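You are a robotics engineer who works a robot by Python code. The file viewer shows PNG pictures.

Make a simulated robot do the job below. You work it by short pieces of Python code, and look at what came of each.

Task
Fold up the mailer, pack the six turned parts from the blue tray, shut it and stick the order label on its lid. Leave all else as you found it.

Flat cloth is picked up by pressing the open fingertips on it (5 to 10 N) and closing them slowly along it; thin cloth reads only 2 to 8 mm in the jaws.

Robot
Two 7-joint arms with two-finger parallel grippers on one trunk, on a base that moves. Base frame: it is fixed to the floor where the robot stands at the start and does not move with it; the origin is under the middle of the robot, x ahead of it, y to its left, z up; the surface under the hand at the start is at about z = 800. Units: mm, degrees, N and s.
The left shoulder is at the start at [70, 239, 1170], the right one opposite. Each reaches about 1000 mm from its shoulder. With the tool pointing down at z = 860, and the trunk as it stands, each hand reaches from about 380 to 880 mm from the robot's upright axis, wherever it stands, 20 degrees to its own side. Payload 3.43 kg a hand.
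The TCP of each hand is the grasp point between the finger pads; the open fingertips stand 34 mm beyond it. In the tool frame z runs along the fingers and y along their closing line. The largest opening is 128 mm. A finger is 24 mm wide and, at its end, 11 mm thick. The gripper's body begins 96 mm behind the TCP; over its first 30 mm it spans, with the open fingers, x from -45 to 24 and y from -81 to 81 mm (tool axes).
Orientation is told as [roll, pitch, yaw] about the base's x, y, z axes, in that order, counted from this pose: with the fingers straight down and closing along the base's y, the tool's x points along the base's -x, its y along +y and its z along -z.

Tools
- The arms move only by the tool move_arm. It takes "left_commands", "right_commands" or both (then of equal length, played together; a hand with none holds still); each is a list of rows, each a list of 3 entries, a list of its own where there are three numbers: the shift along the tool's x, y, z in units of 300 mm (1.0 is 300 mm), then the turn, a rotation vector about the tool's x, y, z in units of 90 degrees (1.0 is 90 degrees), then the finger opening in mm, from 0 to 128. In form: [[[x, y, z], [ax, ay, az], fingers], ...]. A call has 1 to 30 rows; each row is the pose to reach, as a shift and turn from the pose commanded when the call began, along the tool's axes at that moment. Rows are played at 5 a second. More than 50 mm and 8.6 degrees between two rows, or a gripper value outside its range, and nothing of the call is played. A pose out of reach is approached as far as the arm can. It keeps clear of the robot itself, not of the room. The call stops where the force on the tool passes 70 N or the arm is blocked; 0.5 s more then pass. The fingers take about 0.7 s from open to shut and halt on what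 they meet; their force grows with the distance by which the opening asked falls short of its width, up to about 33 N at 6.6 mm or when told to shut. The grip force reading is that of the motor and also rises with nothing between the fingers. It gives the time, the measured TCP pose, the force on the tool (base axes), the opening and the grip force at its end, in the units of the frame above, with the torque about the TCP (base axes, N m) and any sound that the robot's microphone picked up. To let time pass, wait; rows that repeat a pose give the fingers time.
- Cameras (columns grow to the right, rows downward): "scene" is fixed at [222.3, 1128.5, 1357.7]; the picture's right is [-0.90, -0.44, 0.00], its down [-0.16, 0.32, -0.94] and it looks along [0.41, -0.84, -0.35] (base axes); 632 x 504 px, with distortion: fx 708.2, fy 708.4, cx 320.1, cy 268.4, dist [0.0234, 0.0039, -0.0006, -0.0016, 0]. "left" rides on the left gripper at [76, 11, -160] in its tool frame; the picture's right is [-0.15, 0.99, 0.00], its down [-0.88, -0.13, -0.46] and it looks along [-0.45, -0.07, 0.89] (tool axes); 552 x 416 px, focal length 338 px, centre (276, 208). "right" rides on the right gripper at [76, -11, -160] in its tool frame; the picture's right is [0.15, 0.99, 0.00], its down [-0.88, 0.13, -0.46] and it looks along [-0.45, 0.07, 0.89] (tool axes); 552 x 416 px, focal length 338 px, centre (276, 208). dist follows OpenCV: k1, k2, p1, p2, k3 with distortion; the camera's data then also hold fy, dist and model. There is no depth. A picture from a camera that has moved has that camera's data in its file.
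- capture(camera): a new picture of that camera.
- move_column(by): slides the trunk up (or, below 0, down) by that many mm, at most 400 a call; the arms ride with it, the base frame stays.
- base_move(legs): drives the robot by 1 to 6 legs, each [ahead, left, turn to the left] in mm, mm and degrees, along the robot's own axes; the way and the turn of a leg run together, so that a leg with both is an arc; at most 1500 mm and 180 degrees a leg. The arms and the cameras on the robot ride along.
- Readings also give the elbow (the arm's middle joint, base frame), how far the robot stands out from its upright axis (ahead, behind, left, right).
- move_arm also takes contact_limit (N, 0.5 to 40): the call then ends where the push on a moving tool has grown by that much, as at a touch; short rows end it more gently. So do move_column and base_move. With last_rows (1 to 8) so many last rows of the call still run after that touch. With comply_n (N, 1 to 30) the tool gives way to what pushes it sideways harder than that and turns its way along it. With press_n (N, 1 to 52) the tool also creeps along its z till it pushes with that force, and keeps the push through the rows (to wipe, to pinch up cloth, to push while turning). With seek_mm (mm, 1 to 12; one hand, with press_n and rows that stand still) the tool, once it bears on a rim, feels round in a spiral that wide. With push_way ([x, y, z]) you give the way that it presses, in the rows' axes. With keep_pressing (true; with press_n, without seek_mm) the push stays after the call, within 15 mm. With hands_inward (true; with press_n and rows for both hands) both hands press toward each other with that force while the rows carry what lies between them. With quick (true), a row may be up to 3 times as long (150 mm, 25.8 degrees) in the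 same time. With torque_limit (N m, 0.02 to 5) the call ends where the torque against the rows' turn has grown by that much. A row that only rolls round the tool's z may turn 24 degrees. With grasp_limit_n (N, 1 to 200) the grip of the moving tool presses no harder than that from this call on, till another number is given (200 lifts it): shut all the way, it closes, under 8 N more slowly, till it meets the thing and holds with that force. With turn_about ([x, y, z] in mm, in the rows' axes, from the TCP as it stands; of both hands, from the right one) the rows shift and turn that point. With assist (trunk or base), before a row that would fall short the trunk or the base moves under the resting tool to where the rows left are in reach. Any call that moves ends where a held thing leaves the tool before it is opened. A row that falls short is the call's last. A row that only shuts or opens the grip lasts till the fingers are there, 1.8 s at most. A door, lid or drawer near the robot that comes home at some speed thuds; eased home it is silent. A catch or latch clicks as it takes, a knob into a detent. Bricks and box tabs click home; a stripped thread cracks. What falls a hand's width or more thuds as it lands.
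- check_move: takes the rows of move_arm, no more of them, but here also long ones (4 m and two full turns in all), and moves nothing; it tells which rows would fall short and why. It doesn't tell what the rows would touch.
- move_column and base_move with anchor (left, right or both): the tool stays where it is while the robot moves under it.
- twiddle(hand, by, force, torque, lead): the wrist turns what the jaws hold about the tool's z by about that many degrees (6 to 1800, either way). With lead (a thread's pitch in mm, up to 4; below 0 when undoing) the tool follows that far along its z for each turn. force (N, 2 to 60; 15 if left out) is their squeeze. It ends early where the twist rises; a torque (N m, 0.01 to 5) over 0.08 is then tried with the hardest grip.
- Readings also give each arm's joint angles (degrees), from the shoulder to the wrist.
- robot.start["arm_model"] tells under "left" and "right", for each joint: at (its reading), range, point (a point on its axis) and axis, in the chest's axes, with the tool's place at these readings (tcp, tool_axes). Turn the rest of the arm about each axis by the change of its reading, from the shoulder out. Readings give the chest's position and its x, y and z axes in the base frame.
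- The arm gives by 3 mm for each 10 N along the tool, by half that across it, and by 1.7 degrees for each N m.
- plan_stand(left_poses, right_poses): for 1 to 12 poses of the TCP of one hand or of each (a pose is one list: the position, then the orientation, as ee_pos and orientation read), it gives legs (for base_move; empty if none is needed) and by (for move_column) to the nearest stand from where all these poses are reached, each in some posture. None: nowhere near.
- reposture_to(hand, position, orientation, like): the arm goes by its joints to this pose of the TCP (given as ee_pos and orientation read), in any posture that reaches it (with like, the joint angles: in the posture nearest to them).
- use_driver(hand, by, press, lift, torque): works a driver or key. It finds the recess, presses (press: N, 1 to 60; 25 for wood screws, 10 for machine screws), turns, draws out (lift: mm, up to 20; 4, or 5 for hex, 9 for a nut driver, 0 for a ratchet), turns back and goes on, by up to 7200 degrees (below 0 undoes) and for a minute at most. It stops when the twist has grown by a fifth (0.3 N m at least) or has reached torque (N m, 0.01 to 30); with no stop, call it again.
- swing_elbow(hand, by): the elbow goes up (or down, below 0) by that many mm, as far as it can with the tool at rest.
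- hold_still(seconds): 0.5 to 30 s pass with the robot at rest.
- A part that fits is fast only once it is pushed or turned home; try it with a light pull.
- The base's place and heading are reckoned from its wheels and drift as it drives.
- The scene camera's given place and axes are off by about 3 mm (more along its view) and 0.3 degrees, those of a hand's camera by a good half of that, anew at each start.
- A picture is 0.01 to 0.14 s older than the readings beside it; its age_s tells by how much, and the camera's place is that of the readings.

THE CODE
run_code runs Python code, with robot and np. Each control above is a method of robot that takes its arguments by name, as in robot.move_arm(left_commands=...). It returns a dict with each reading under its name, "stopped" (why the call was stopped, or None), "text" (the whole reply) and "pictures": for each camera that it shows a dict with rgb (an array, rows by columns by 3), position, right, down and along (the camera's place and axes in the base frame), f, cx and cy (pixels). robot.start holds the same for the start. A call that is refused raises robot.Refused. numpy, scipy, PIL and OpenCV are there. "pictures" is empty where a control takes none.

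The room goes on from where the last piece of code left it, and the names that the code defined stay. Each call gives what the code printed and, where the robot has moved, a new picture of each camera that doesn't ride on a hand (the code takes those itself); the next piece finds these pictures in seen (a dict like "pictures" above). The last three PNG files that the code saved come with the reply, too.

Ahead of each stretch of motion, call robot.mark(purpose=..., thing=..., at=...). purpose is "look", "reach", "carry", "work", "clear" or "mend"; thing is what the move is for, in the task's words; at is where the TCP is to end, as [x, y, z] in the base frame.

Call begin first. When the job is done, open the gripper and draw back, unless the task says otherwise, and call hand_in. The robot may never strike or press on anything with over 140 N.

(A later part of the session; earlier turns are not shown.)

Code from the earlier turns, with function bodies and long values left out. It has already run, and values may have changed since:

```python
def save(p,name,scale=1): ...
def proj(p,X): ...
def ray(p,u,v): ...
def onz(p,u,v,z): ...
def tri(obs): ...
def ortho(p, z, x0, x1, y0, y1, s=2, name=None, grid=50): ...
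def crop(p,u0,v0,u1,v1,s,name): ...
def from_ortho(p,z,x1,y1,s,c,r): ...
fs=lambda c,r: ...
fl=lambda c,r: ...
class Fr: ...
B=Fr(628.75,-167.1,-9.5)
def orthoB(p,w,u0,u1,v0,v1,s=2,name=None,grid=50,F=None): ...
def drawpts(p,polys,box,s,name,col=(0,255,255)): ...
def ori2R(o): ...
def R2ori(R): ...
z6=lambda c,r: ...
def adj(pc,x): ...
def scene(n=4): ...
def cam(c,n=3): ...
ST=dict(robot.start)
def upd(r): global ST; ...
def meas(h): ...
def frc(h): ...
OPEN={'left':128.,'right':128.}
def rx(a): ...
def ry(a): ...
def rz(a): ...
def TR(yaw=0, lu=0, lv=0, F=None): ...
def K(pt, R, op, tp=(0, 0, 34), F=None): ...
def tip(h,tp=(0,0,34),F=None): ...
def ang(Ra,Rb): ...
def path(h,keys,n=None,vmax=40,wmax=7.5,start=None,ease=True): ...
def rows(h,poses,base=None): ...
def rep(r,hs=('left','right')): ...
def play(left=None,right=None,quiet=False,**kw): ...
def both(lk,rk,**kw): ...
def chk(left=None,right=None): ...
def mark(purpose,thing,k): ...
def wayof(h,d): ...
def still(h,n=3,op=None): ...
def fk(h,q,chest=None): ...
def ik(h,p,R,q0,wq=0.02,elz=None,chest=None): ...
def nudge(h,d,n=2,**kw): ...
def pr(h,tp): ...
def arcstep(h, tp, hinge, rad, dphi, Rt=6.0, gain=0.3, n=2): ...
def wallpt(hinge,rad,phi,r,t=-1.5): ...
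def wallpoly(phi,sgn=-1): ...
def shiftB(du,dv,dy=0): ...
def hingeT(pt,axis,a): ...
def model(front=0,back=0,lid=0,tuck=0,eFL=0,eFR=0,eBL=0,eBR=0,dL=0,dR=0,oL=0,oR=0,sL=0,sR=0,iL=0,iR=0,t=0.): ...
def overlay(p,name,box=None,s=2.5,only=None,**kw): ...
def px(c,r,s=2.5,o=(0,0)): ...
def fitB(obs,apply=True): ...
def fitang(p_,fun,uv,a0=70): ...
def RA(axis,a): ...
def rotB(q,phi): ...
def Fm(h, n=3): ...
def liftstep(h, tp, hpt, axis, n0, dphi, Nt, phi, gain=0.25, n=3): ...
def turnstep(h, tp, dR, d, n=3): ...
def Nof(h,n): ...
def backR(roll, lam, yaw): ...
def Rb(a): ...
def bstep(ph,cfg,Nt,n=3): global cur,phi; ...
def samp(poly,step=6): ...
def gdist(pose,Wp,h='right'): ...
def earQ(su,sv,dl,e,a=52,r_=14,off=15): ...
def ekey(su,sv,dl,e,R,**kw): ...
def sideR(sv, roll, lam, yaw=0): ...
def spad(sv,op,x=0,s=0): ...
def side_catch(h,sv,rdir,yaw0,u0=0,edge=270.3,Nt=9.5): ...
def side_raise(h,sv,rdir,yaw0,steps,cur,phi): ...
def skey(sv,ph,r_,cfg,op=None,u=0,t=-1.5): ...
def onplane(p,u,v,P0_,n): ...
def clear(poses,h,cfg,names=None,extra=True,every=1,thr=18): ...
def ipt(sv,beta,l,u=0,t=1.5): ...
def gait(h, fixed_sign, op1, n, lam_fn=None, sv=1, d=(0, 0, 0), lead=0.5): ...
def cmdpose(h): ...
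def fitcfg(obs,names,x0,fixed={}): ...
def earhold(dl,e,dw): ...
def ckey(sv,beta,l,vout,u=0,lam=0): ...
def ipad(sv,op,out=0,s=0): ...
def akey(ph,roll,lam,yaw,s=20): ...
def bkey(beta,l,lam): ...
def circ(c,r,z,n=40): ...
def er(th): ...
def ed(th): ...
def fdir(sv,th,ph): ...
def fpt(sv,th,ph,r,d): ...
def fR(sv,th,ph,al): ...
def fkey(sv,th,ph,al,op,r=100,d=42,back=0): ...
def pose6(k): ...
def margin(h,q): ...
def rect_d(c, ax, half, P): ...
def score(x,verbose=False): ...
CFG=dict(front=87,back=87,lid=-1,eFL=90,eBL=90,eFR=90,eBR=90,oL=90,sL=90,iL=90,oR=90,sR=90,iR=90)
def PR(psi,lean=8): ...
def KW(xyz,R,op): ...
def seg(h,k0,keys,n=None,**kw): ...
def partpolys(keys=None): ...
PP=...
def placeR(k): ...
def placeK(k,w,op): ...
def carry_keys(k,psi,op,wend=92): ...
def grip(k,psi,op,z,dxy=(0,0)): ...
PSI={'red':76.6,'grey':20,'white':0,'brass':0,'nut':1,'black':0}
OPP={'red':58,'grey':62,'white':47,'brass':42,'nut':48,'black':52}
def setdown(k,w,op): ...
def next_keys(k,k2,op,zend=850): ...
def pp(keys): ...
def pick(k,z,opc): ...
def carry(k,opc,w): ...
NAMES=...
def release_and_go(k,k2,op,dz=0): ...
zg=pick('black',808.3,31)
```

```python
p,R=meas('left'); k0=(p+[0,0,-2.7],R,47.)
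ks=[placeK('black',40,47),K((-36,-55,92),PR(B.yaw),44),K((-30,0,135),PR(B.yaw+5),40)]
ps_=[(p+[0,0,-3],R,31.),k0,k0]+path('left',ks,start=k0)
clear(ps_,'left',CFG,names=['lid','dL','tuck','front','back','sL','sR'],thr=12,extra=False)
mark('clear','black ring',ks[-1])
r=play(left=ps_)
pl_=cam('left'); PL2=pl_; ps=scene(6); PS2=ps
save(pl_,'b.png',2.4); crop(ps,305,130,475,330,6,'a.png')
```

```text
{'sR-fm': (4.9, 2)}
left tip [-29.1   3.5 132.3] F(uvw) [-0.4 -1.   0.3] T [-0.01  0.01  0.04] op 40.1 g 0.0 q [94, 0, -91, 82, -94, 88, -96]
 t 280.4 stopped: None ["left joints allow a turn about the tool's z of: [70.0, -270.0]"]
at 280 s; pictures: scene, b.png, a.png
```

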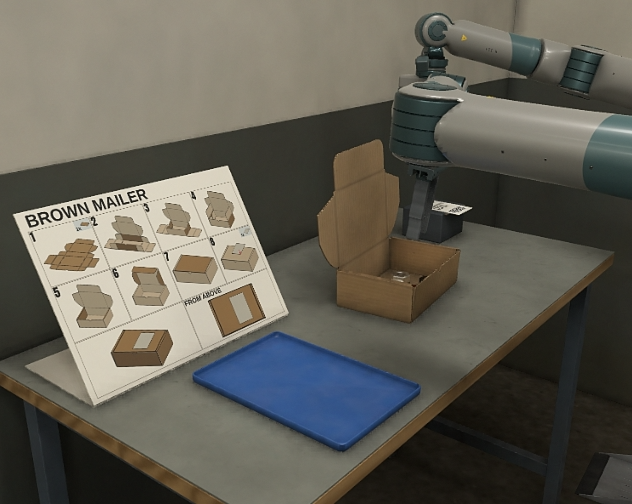

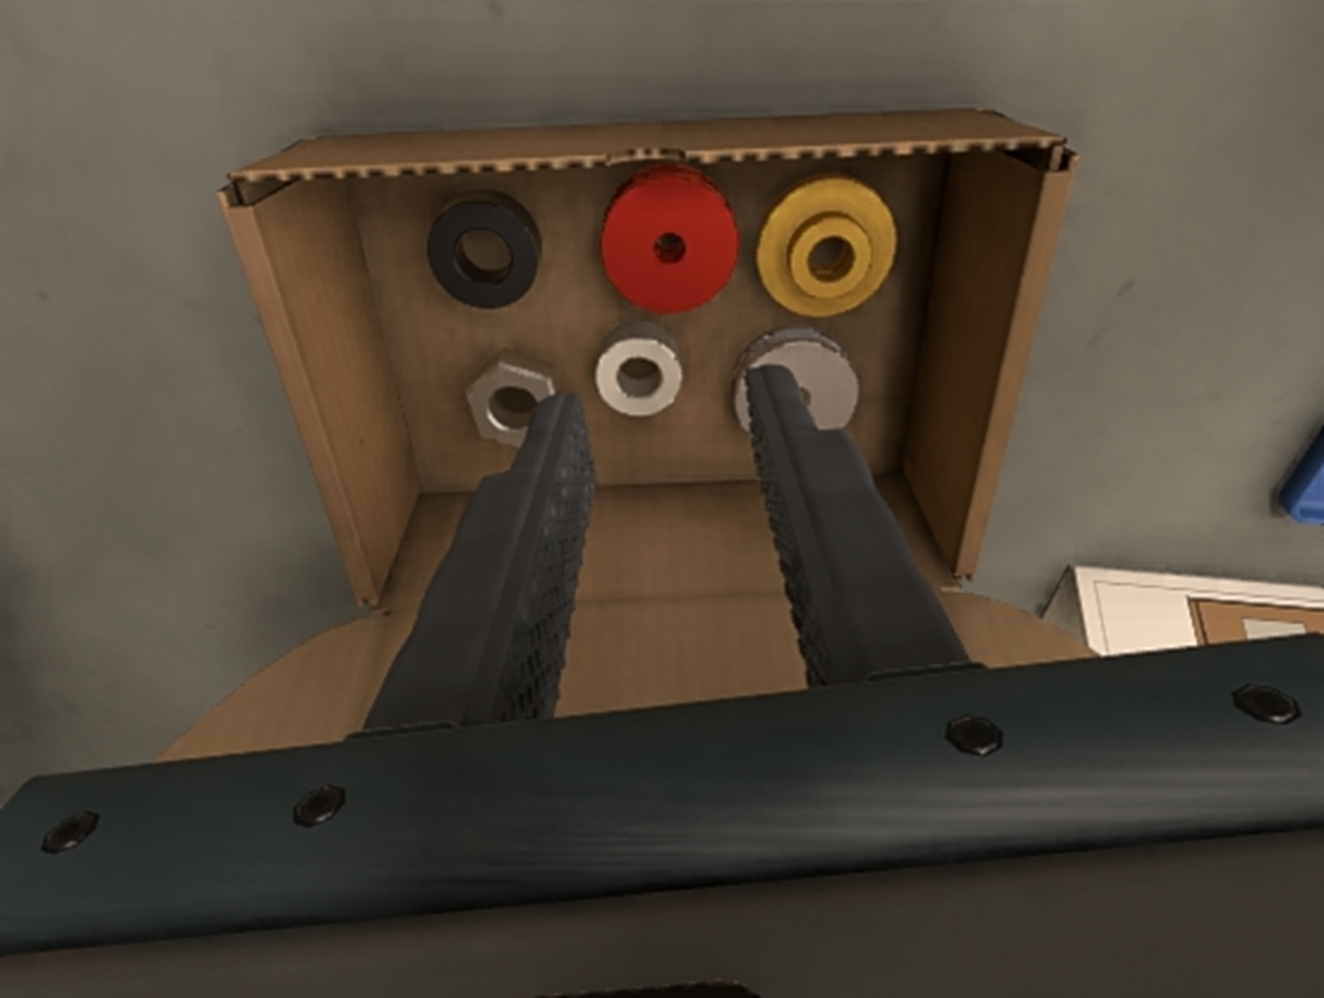

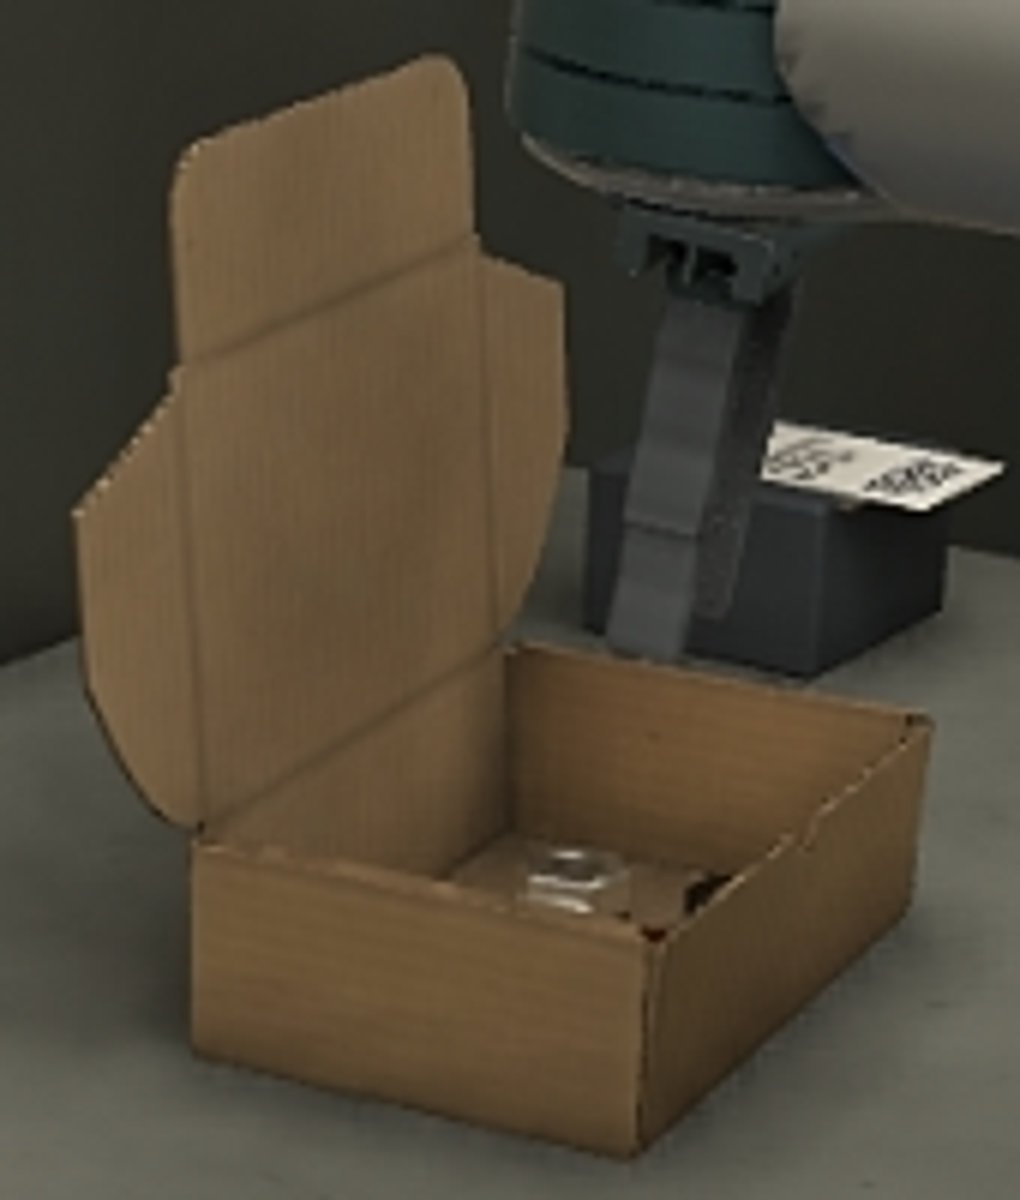

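```python
so=(305,130)
ob=[(PL2,q_,px(*c,2.4)) for q_,c in [((-78,-120,74.8),(220,190)),((-78,120,74.8),(1079,155)),((78,-120,74.8),(360,603)),((78,120,74.8),(972,577)),((75.6,-110.8,2.8),(419,493)),((75.6,110.8,2.8),(903,473)),((-78.4,-115.5,1.3),(303,140)),((-78.4,115.5,1.3),(988,110))]]
obs_=[(PS2,q_,px(*c,6,so)) for q_,c in [((78,120,1),(194,1055)),((-78,120,1),(635,1158)),((78,120,74.8),(194,848)),((-78,-120,74.8),(933,720))]]
fitB(obs_,False); fitB(ob,False); fitB(ob+obs_)
for nm,c,z in [('front top R',(229,176),874),('front top L',(1066,139),874),('strip R in front',(254,207),876),('strip L in front',(1046,173),876),('strip R in back',(376,600),876),('strip L in back',(956,575),876),('lid hinge mid',(690,596),874.3),('flapR root',(389,612),876),('flapL root',(944,589),876)]:
    print(nm,B.L(onz(PL2,*px(*c,2.4),z)).round(1))
c=fitcfg([(PS2,'dL',6,px(76,514,6,so)),(PS2,'dR',6,px(563,285,6,so)),(PS2,'lid',1,px(172,373,6,so)),(PS2,'lid',2,px(480,237,6,so))],['lid','dL','dR'],[0,0,0],dict(back=88))
CFG.update(front=88,back=88,lid=c['lid'])
overlay(PS2,'a.png',(305,130,475,330),6,**CFG); overlay(PL2,'b.png',None,2.4,**CFG)
```

```text
shift [ 0.2 -1.9  0. ] dyaw -1.66 res [-0.3, 0.2, 0.0, 1.0, 0.2, -0.8, 0.0, -0.8]
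shift [ 2.8 -0.5  0. ] dyaw -1.1 res [0.2, 0.3, -1.4, 0.0, -0.1, 0.0, 0.1, 0.5, 1.4, -0.3, -0.6, -0.1, 7.3, -2.7, -6.5, -1.5]
shift [ 2.6 -0.6  0. ] dyaw -1.09 res [-0.1, 0.0, -1.5, -0.3, -0.3, -0.1, 0.1, 0.3, 1.3, -0.4, -0.7, -0.3, 7.1, -2.9, -6.5, -1.8, -1.3, 0.5, -0.7, 1.0, -0.9, -0.6, -1.7, -1.0]
B [ 649.9 -128.4  800. ] -4.86
front top R [ -81.5 -116.6   74. ]
front top L [-81.9 116.7  74. ]
strip R in front [ -73.4 -111.4   76. ]
strip L in front [-73.6 112.3  76. ]
strip R in back [  75.9 -112.6   76. ]
strip L in back [ 75.2 112.8  76. ]
lid hinge mid [82.   9.6 74.3]
flapR root [  82.4 -109.1   76. ]
flapL root [ 82.2 109.3  76. ]
{'lid': np.float64(-2.7), 'dL': np.float64(0.1), 'dR': np.float64(2.3)} res [-0.1, 0.7, -0.0, 0.3, 0.4, 0.2, -0.5, 0.5]
at 280 s; pictures: a.png, b.png
```

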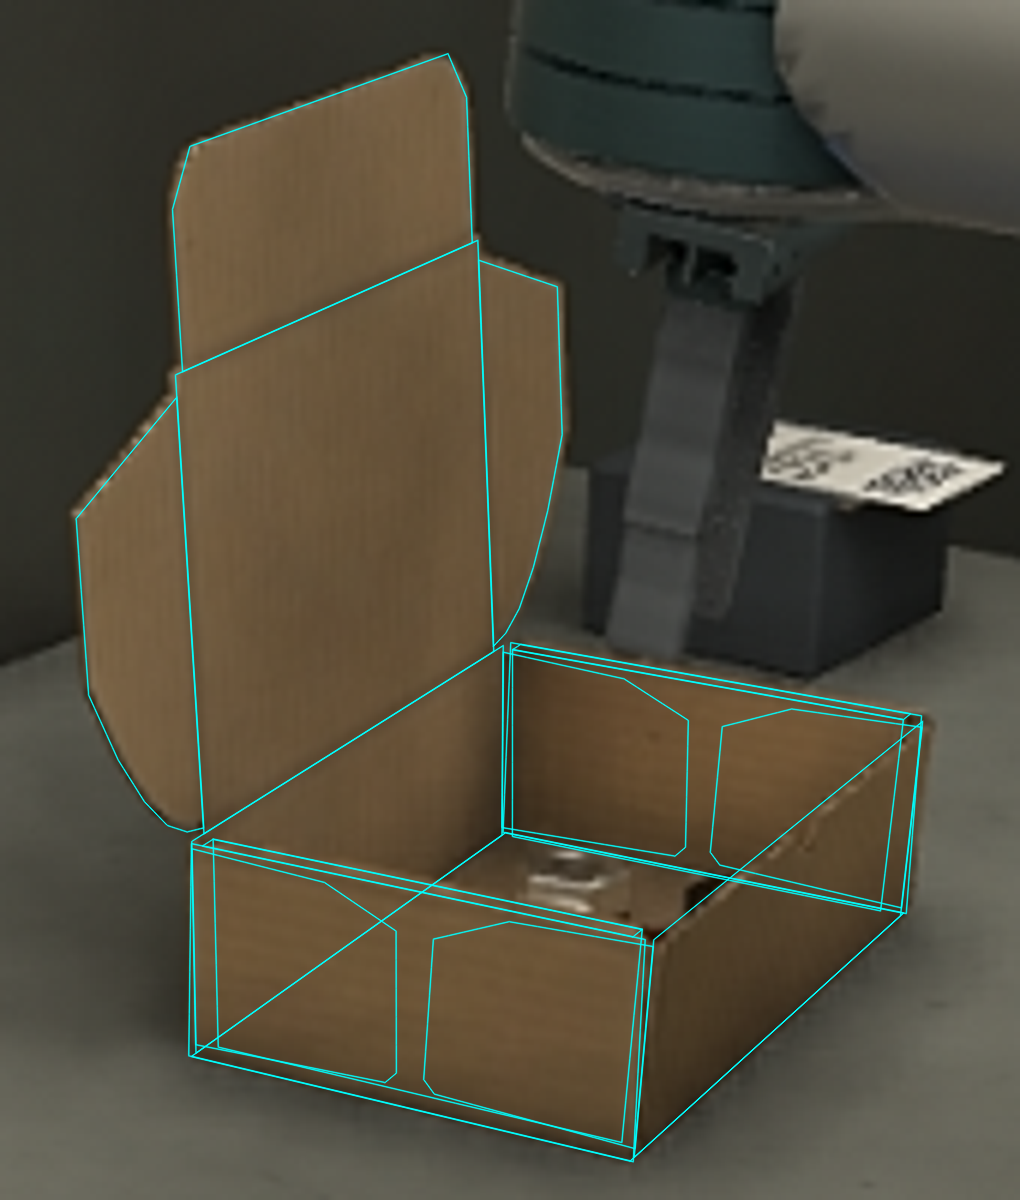

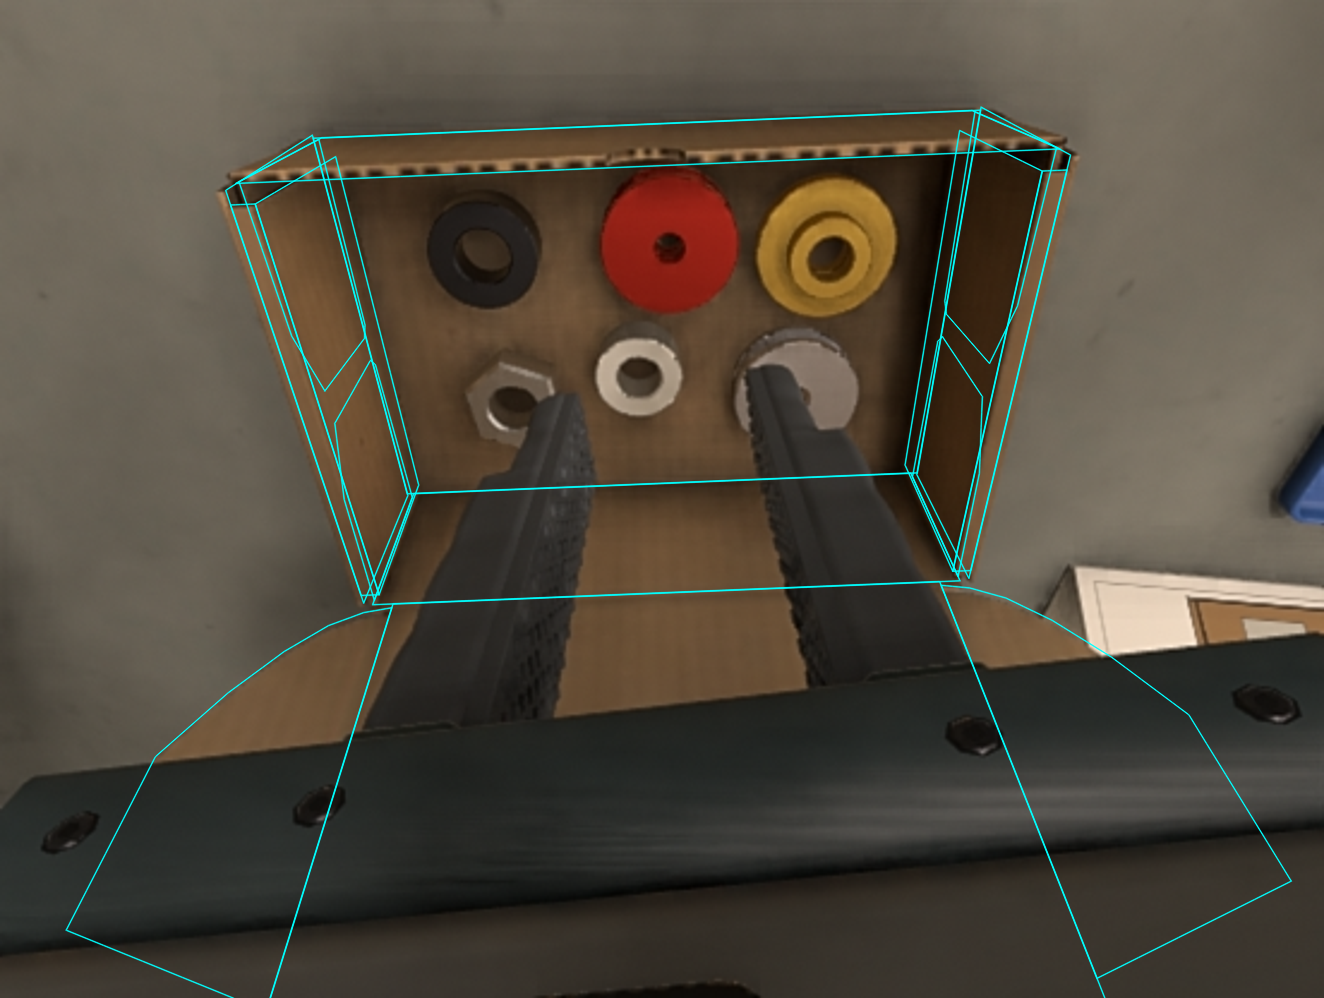

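```python
HH=np.array([80.6,0,74.4]); TH0=-4.4
CFG.update(front=87.5,back=87.2,lid=-1.6)
GL=dict(al=20,r=85,d=58); GRt=dict(al=3,r=100,d=42)
def LK(th,ph,op,back=0): return fkey(1,th,ph,GL['al'],op,GL['r'],GL['d'],back)
def RK(th,ph,op,back=0): return fkey(-1,th,ph,GRt['al'],op,GRt['r'],GRt['d'],back)
kl=[K((-28,110,170),TR(42,-6,6),36),K((30,200,218),TR(80,0,16),32),LK(TH0,0,30,62)]
kr=[K((80,-200,232),TR(-90,2,-3),34),RK(TH0,0,30,50)]
a=path('left',kl); b=path('right',kr,len(a))
a2=path('left',[LK(TH0,0,30)],start=a[-1],vmax=20); b2=path('right',[RK(TH0,0,30)],len(a2),start=b[-1])
print(len(a),len(b))
clear(a+a2,'left',CFG,names=['lid','dL','tuck','sL'],thr=30); clear(b+b2,'right',CFG,names=['lid','dR','tuck','sR'],thr=30)
fold=[(TH0,ph) for ph in np.linspace(0,80,11)[1:]]+[(-3,87),(0,93),(6,94),(13,94),(20,94),(27,93),(33,93),(37,92)]
fl=[LK(th,ph,0) for th,ph in fold]; fr=[RK(th,ph,0) for th,ph in fold]
chk(left=[a[3],a[7],a[-1],a2[-1]]+fl,right=[b[3],b[7],b[-1],b2[-1]]+fr)
```

```text
14 14
{'dL-fm': (15.0, 16), 'dL-fp': (15.0, 18)}
{'dR-fp': (15.0, 16), 'dR-fm': (15.0, 18)}
every row is in reach
at 280 s; pictures: scene
```

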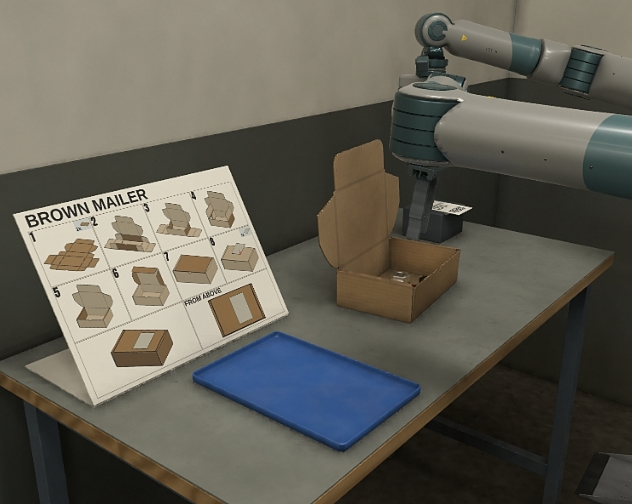

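```python
mark('reach','dust flaps of the lid',a2[-1])
r=play(left=a,right=b)
pl_=cam('left'); pr_=cam('right')
overlay(pl_,'b.png',None,2,only=['dL','lid','tuck','sL'],**CFG); overlay(pr_,'c.png',None,2,only=['dR','lid','tuck','sR'],**CFG)
PR_label=pr_
```

```text
left tip [ 89.  188.6 218. ] F(uvw) [ 0.3 -0.5  0. ] T [-0.03  0.03  0.02] op 31.2 g 0.0 q [94, 14, -79, 51, -75, 94, -54]
right tip [  90.5 -153.8  223.4] F(uvw) [ 0.2 -0.3 -0.3] T [ 0.01 -0.01 -0.01] op 31.0 g 0.1 q [96, 33, -81, 64, -86, 105, -52]
 t 283.9 stopped: None ["left joints allow a turn about the tool's z of: [110.0, -230.0]", "right joints allow a turn about the tool's z of: [220.0, -110.0]"]
at 284 s; pictures: scene, b.png, c.png
```

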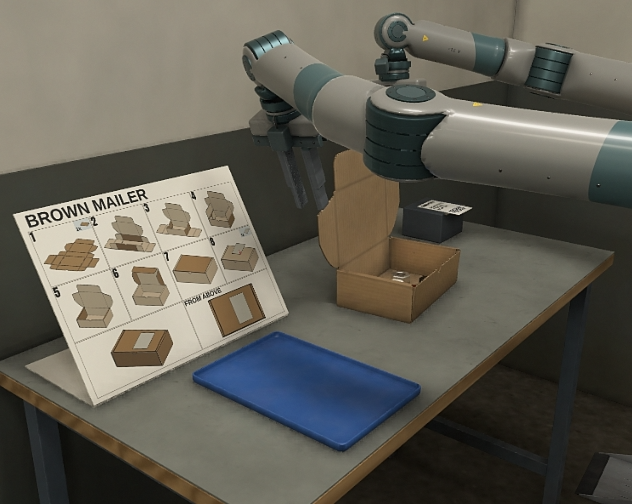

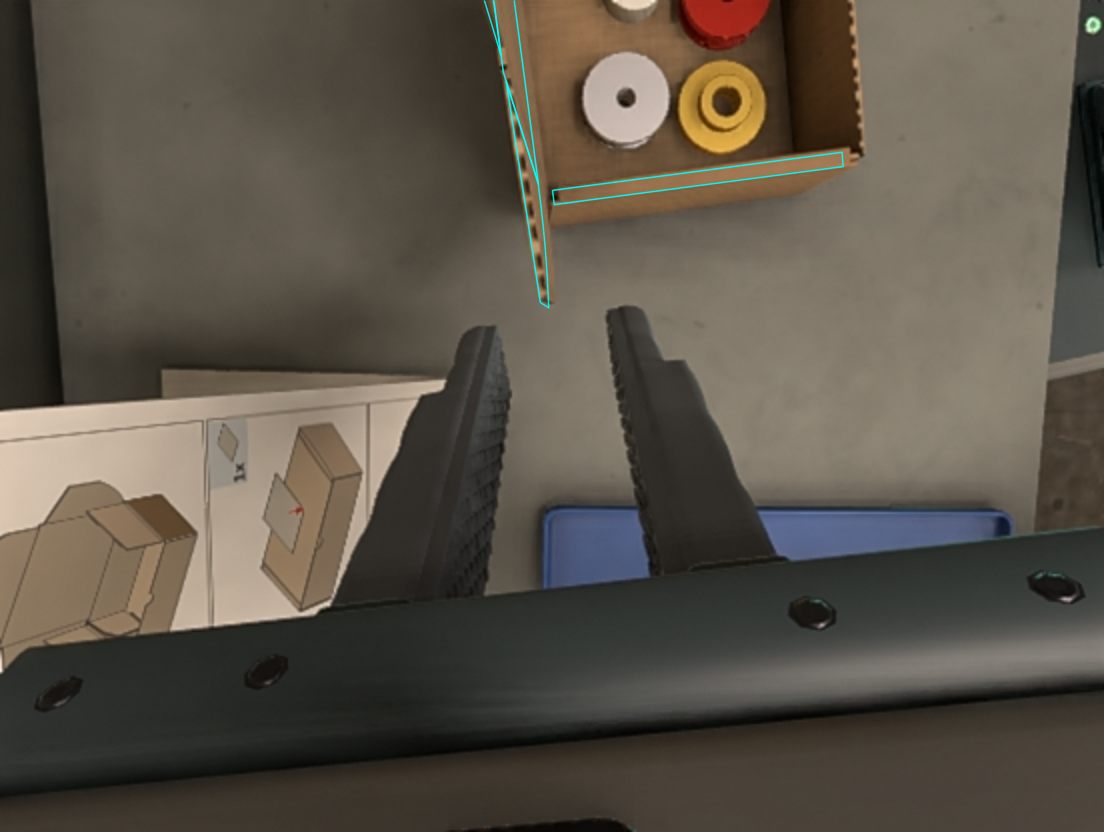

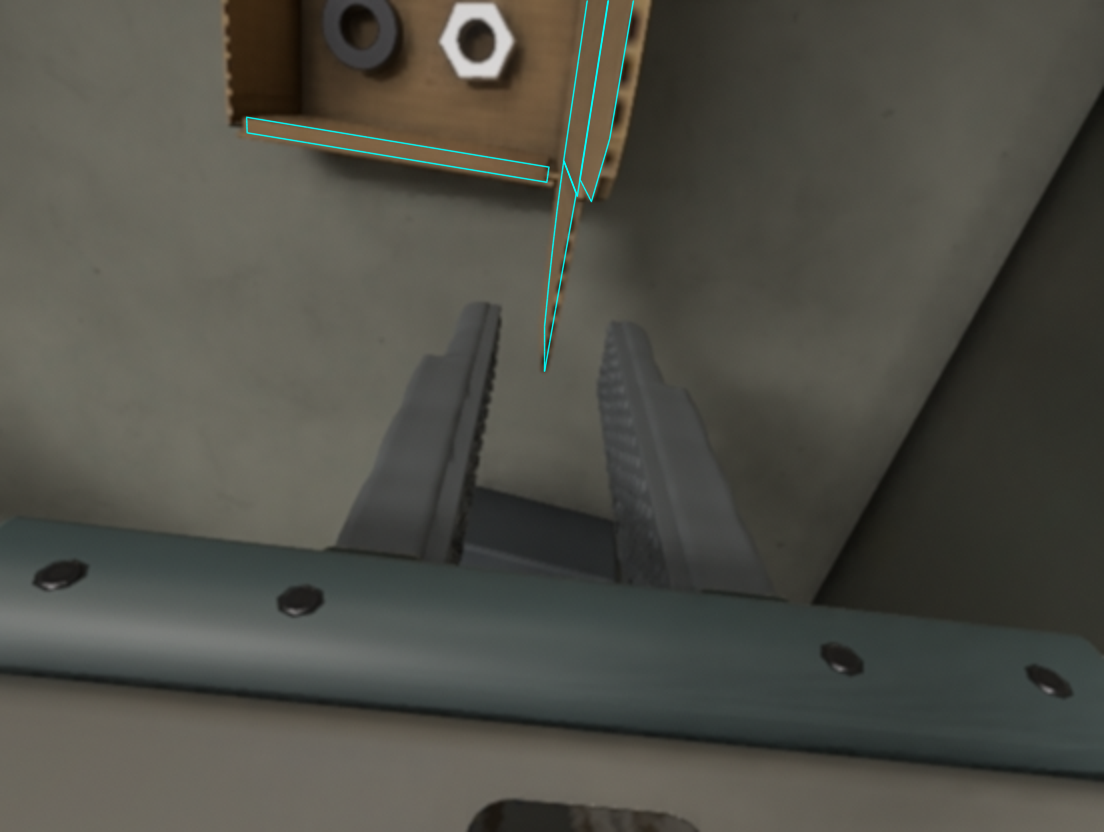

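```python
a2=path('left',[LK(TH0,0,22)],vmax=20); b2=path('right',[RK(TH0,0,22)],len(a2))
a2+=[LK(TH0,0,8),LK(TH0,0,0),LK(TH0,0,0)]; b2+=[RK(TH0,0,8),RK(TH0,0,0),RK(TH0,0,0)]
r=play(left=a2,right=b2)
def lidco(h,tp=(0,0,34),th=None):
    q=tip(h,tp)-HH; th=TH0 if th is None else th; return np.array([q@er(th),q@ed(th),q[1]]).round(1)
print(lidco('left'),lidco('right'))
pl_=cam('left'); pr_=cam('right')
overlay(pl_,'b.png',None,2,only=['dL','lid','tuck','sL'],**CFG); overlay(pr_,'c.png',None,2,only=['dR','lid','tuck','sR'],**CFG)
```

```text
left tip [ 89.  164.4 158.8] F(uvw) [ 0.1 -1.3  1.1] T [-0.06  0.07 -0.06] op 2.0 g 33.0 q [90, 13, -81, 53, -77, 89, -54]
right tip [  87.8 -147.7  175. ] F(uvw) [ 0.3  1.9 -1.1] T [-0.02 -0.06 -0.05] op 1.9 g 33.3 q [92, 34, -81, 67, -87, 101, -51]
 t 286.2 stopped: None ["left joints allow a turn about the tool's z of: [110.0, -230.0]", "right joints allow a turn about the tool's z of: [220.0, -120.0]"]
[ 84.8  -1.9 164.4] [ 100.9    0.6 -147.7]
at 286 s; pictures: scene, b.png, c.png
```

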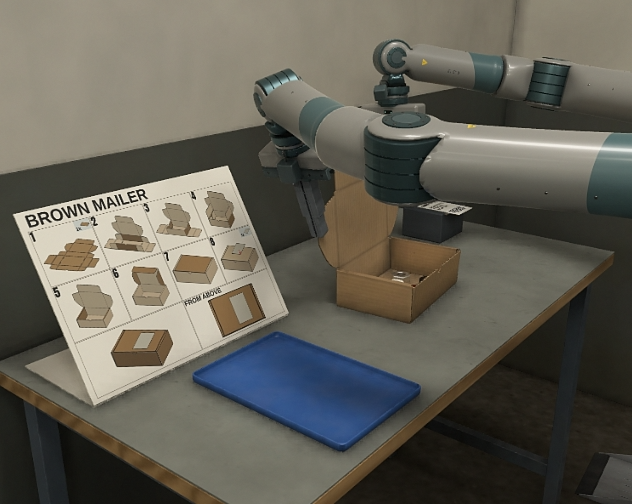

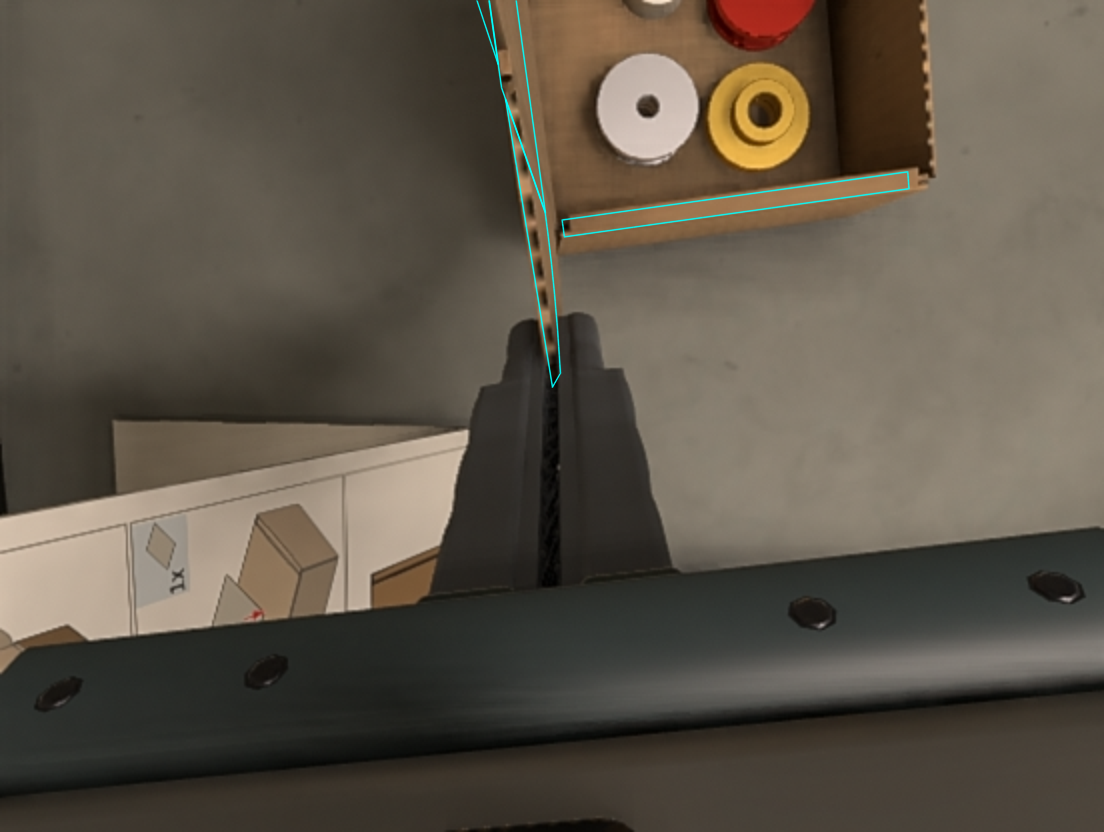

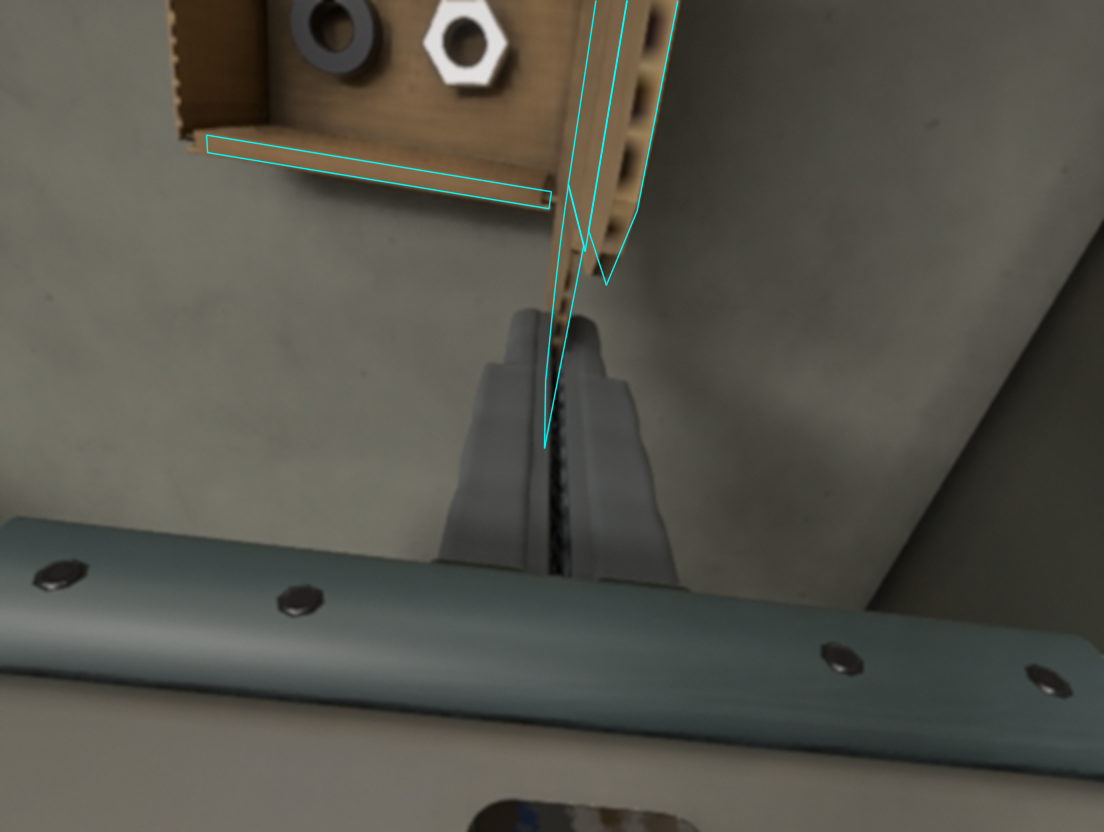

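```python
def flapT(sv,th,ph):
    f=fdir(sv,th,ph); e=er(th); return B.W(fpt(sv,th,ph,0,0)), B.R@np.c_[e,f,np.cross(e,f)]
GG={}
for h,sv in (('left',1),('right',-1)):
    p,R=meas(h); o_,Rf=flapT(sv,TH0,0); GG[h]=(Rf.T@(p-o_),Rf.T@R)
def GK(h,th,ph,op=0.,back=0.):
    sv=1 if h=='left' else -1; o_,Rf=flapT(sv,th,ph); R=Rf@GG[h][1]
    return (o_+Rf@GG[h][0]-R[:,2]*back,R,float(op))
fold=[(TH0,ph) for ph in (4,11,19,27,35,43,51,59,67,75,82)]+[(-3.5,88),(-2,92),(-1,94)]
fl=[GK('left',*x) for x in fold]; fr=[GK('right',*x) for x in fold]
mark('work','dust flaps of the lid',fl[-1])
r=play(left=fl,right=fr)
CFG.update(lid=2.8-1,dL=94,dR=94)
pl_=cam('left'); pr_=cam('right'); ps=scene(2)
overlay(pl_,'b.png',None,2,only=['dL','dR','lid','tuck','sL','front'],**CFG); overlay(pr_,'c.png',None,2,only=['dR','dL','lid','tuck','sR','front'],**CFG)
overlay(ps,'a.png',(305,130,475,330),5,**CFG)
```

```text
left tip [ 23.6 104.3 160.7] F(uvw) [ 1.7 -3.1  0.1] T [-0.01  0.26 -0.27] op 2.1 g 32.8 q [98, 13, -93, 92, -102, 84, 79]
right tip [  45.3 -104.9  175.9] F(uvw) [ 1.3  1.7 -0.9] T [ 0.   -0.38  0.22] op 1.9 g 32.7 q [92, 36, -82, 86, -90, 98, 58]
 t 289.5 stopped: None ["left joints allow a turn about the tool's z of: [250.0, -110.0]", "right joints allow a turn about the tool's z of: [110.0, -230.0]"]
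at 289 s; pictures: scene, b.png, c.png, a.png
```

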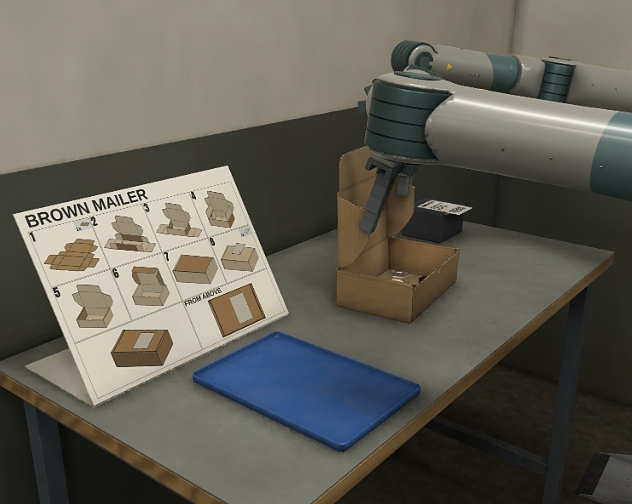

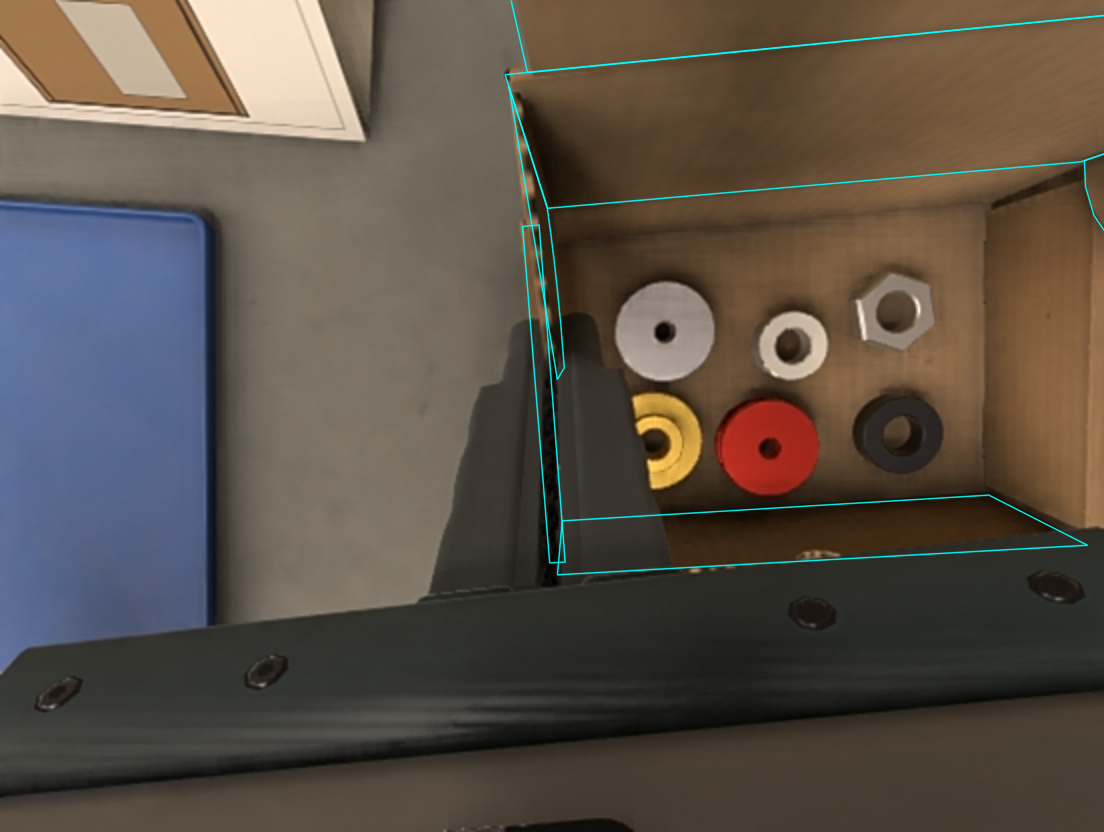

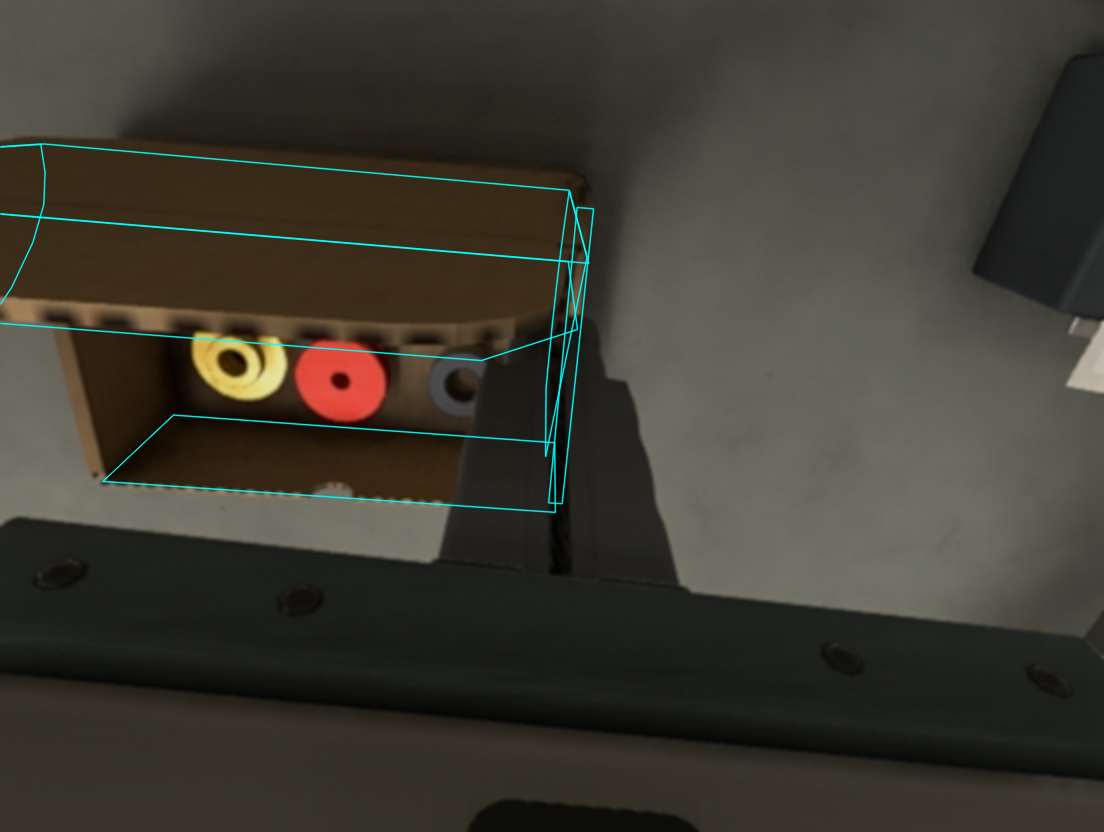

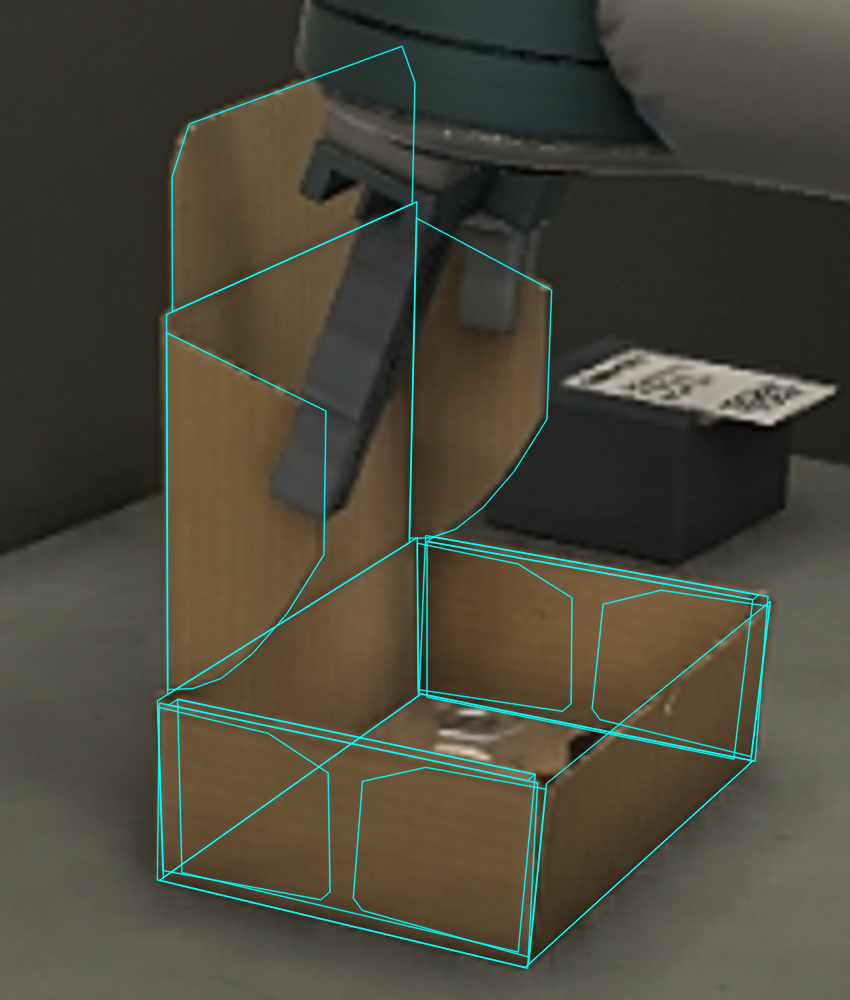

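```python
fold=[(2,94),(7,94),(12,94),(17,94),(22,94),(27,93.5),(32,93),(36,92.5),(38,92)]
fl=[GK('left',*x) for x in fold]; fr=[GK('right',*x) for x in fold]
c_=chk(left=fl,right=fr)
if 'every row' in c_['text']:
    mark('work','lid of the mailer',fl[-1])
    r=play(left=fl,right=fr)
    CFG.update(lid=2.8+38,dL=92,dR=92)
    pl_=cam('left'); pr_=cam('right'); ps=scene(2)
    overlay(pl_,'b.png',None,2,only=['dL','dR','lid','tuck','sL','front'],**CFG); overlay(pr_,'c.png',None,2,only=['dR','dL','lid','tuck','sR','front'],**CFG)
    overlay(ps,'a.png',(305,130,475,330),5,**CFG)
```

```text
every row is in reach
left tip [-14.5 106.8 106.2] F(uvw) [-0.4 -0.8  3. ] T [-0.15  0.03 -0.27] op 2.0 g 32.7 q [89, 13, -111, 122, -157, 94, 116]
right tip [ -15.1 -105.4  131.3] F(uvw) [ 2.1  1.  -3.2] T [-0.18 -0.08 -0.01] op 1.9 g 33.2 q [84, 49, -90, 132, -137, 89, 90]
 t 291.8 stopped: None ["left joints allow a turn about the tool's z of: [330.0, -70.0]", "right joints allow a turn about the tool's z of: [120.0, -290.0]"]
at 292 s; pictures: scene, b.png, c.png, a.png
```

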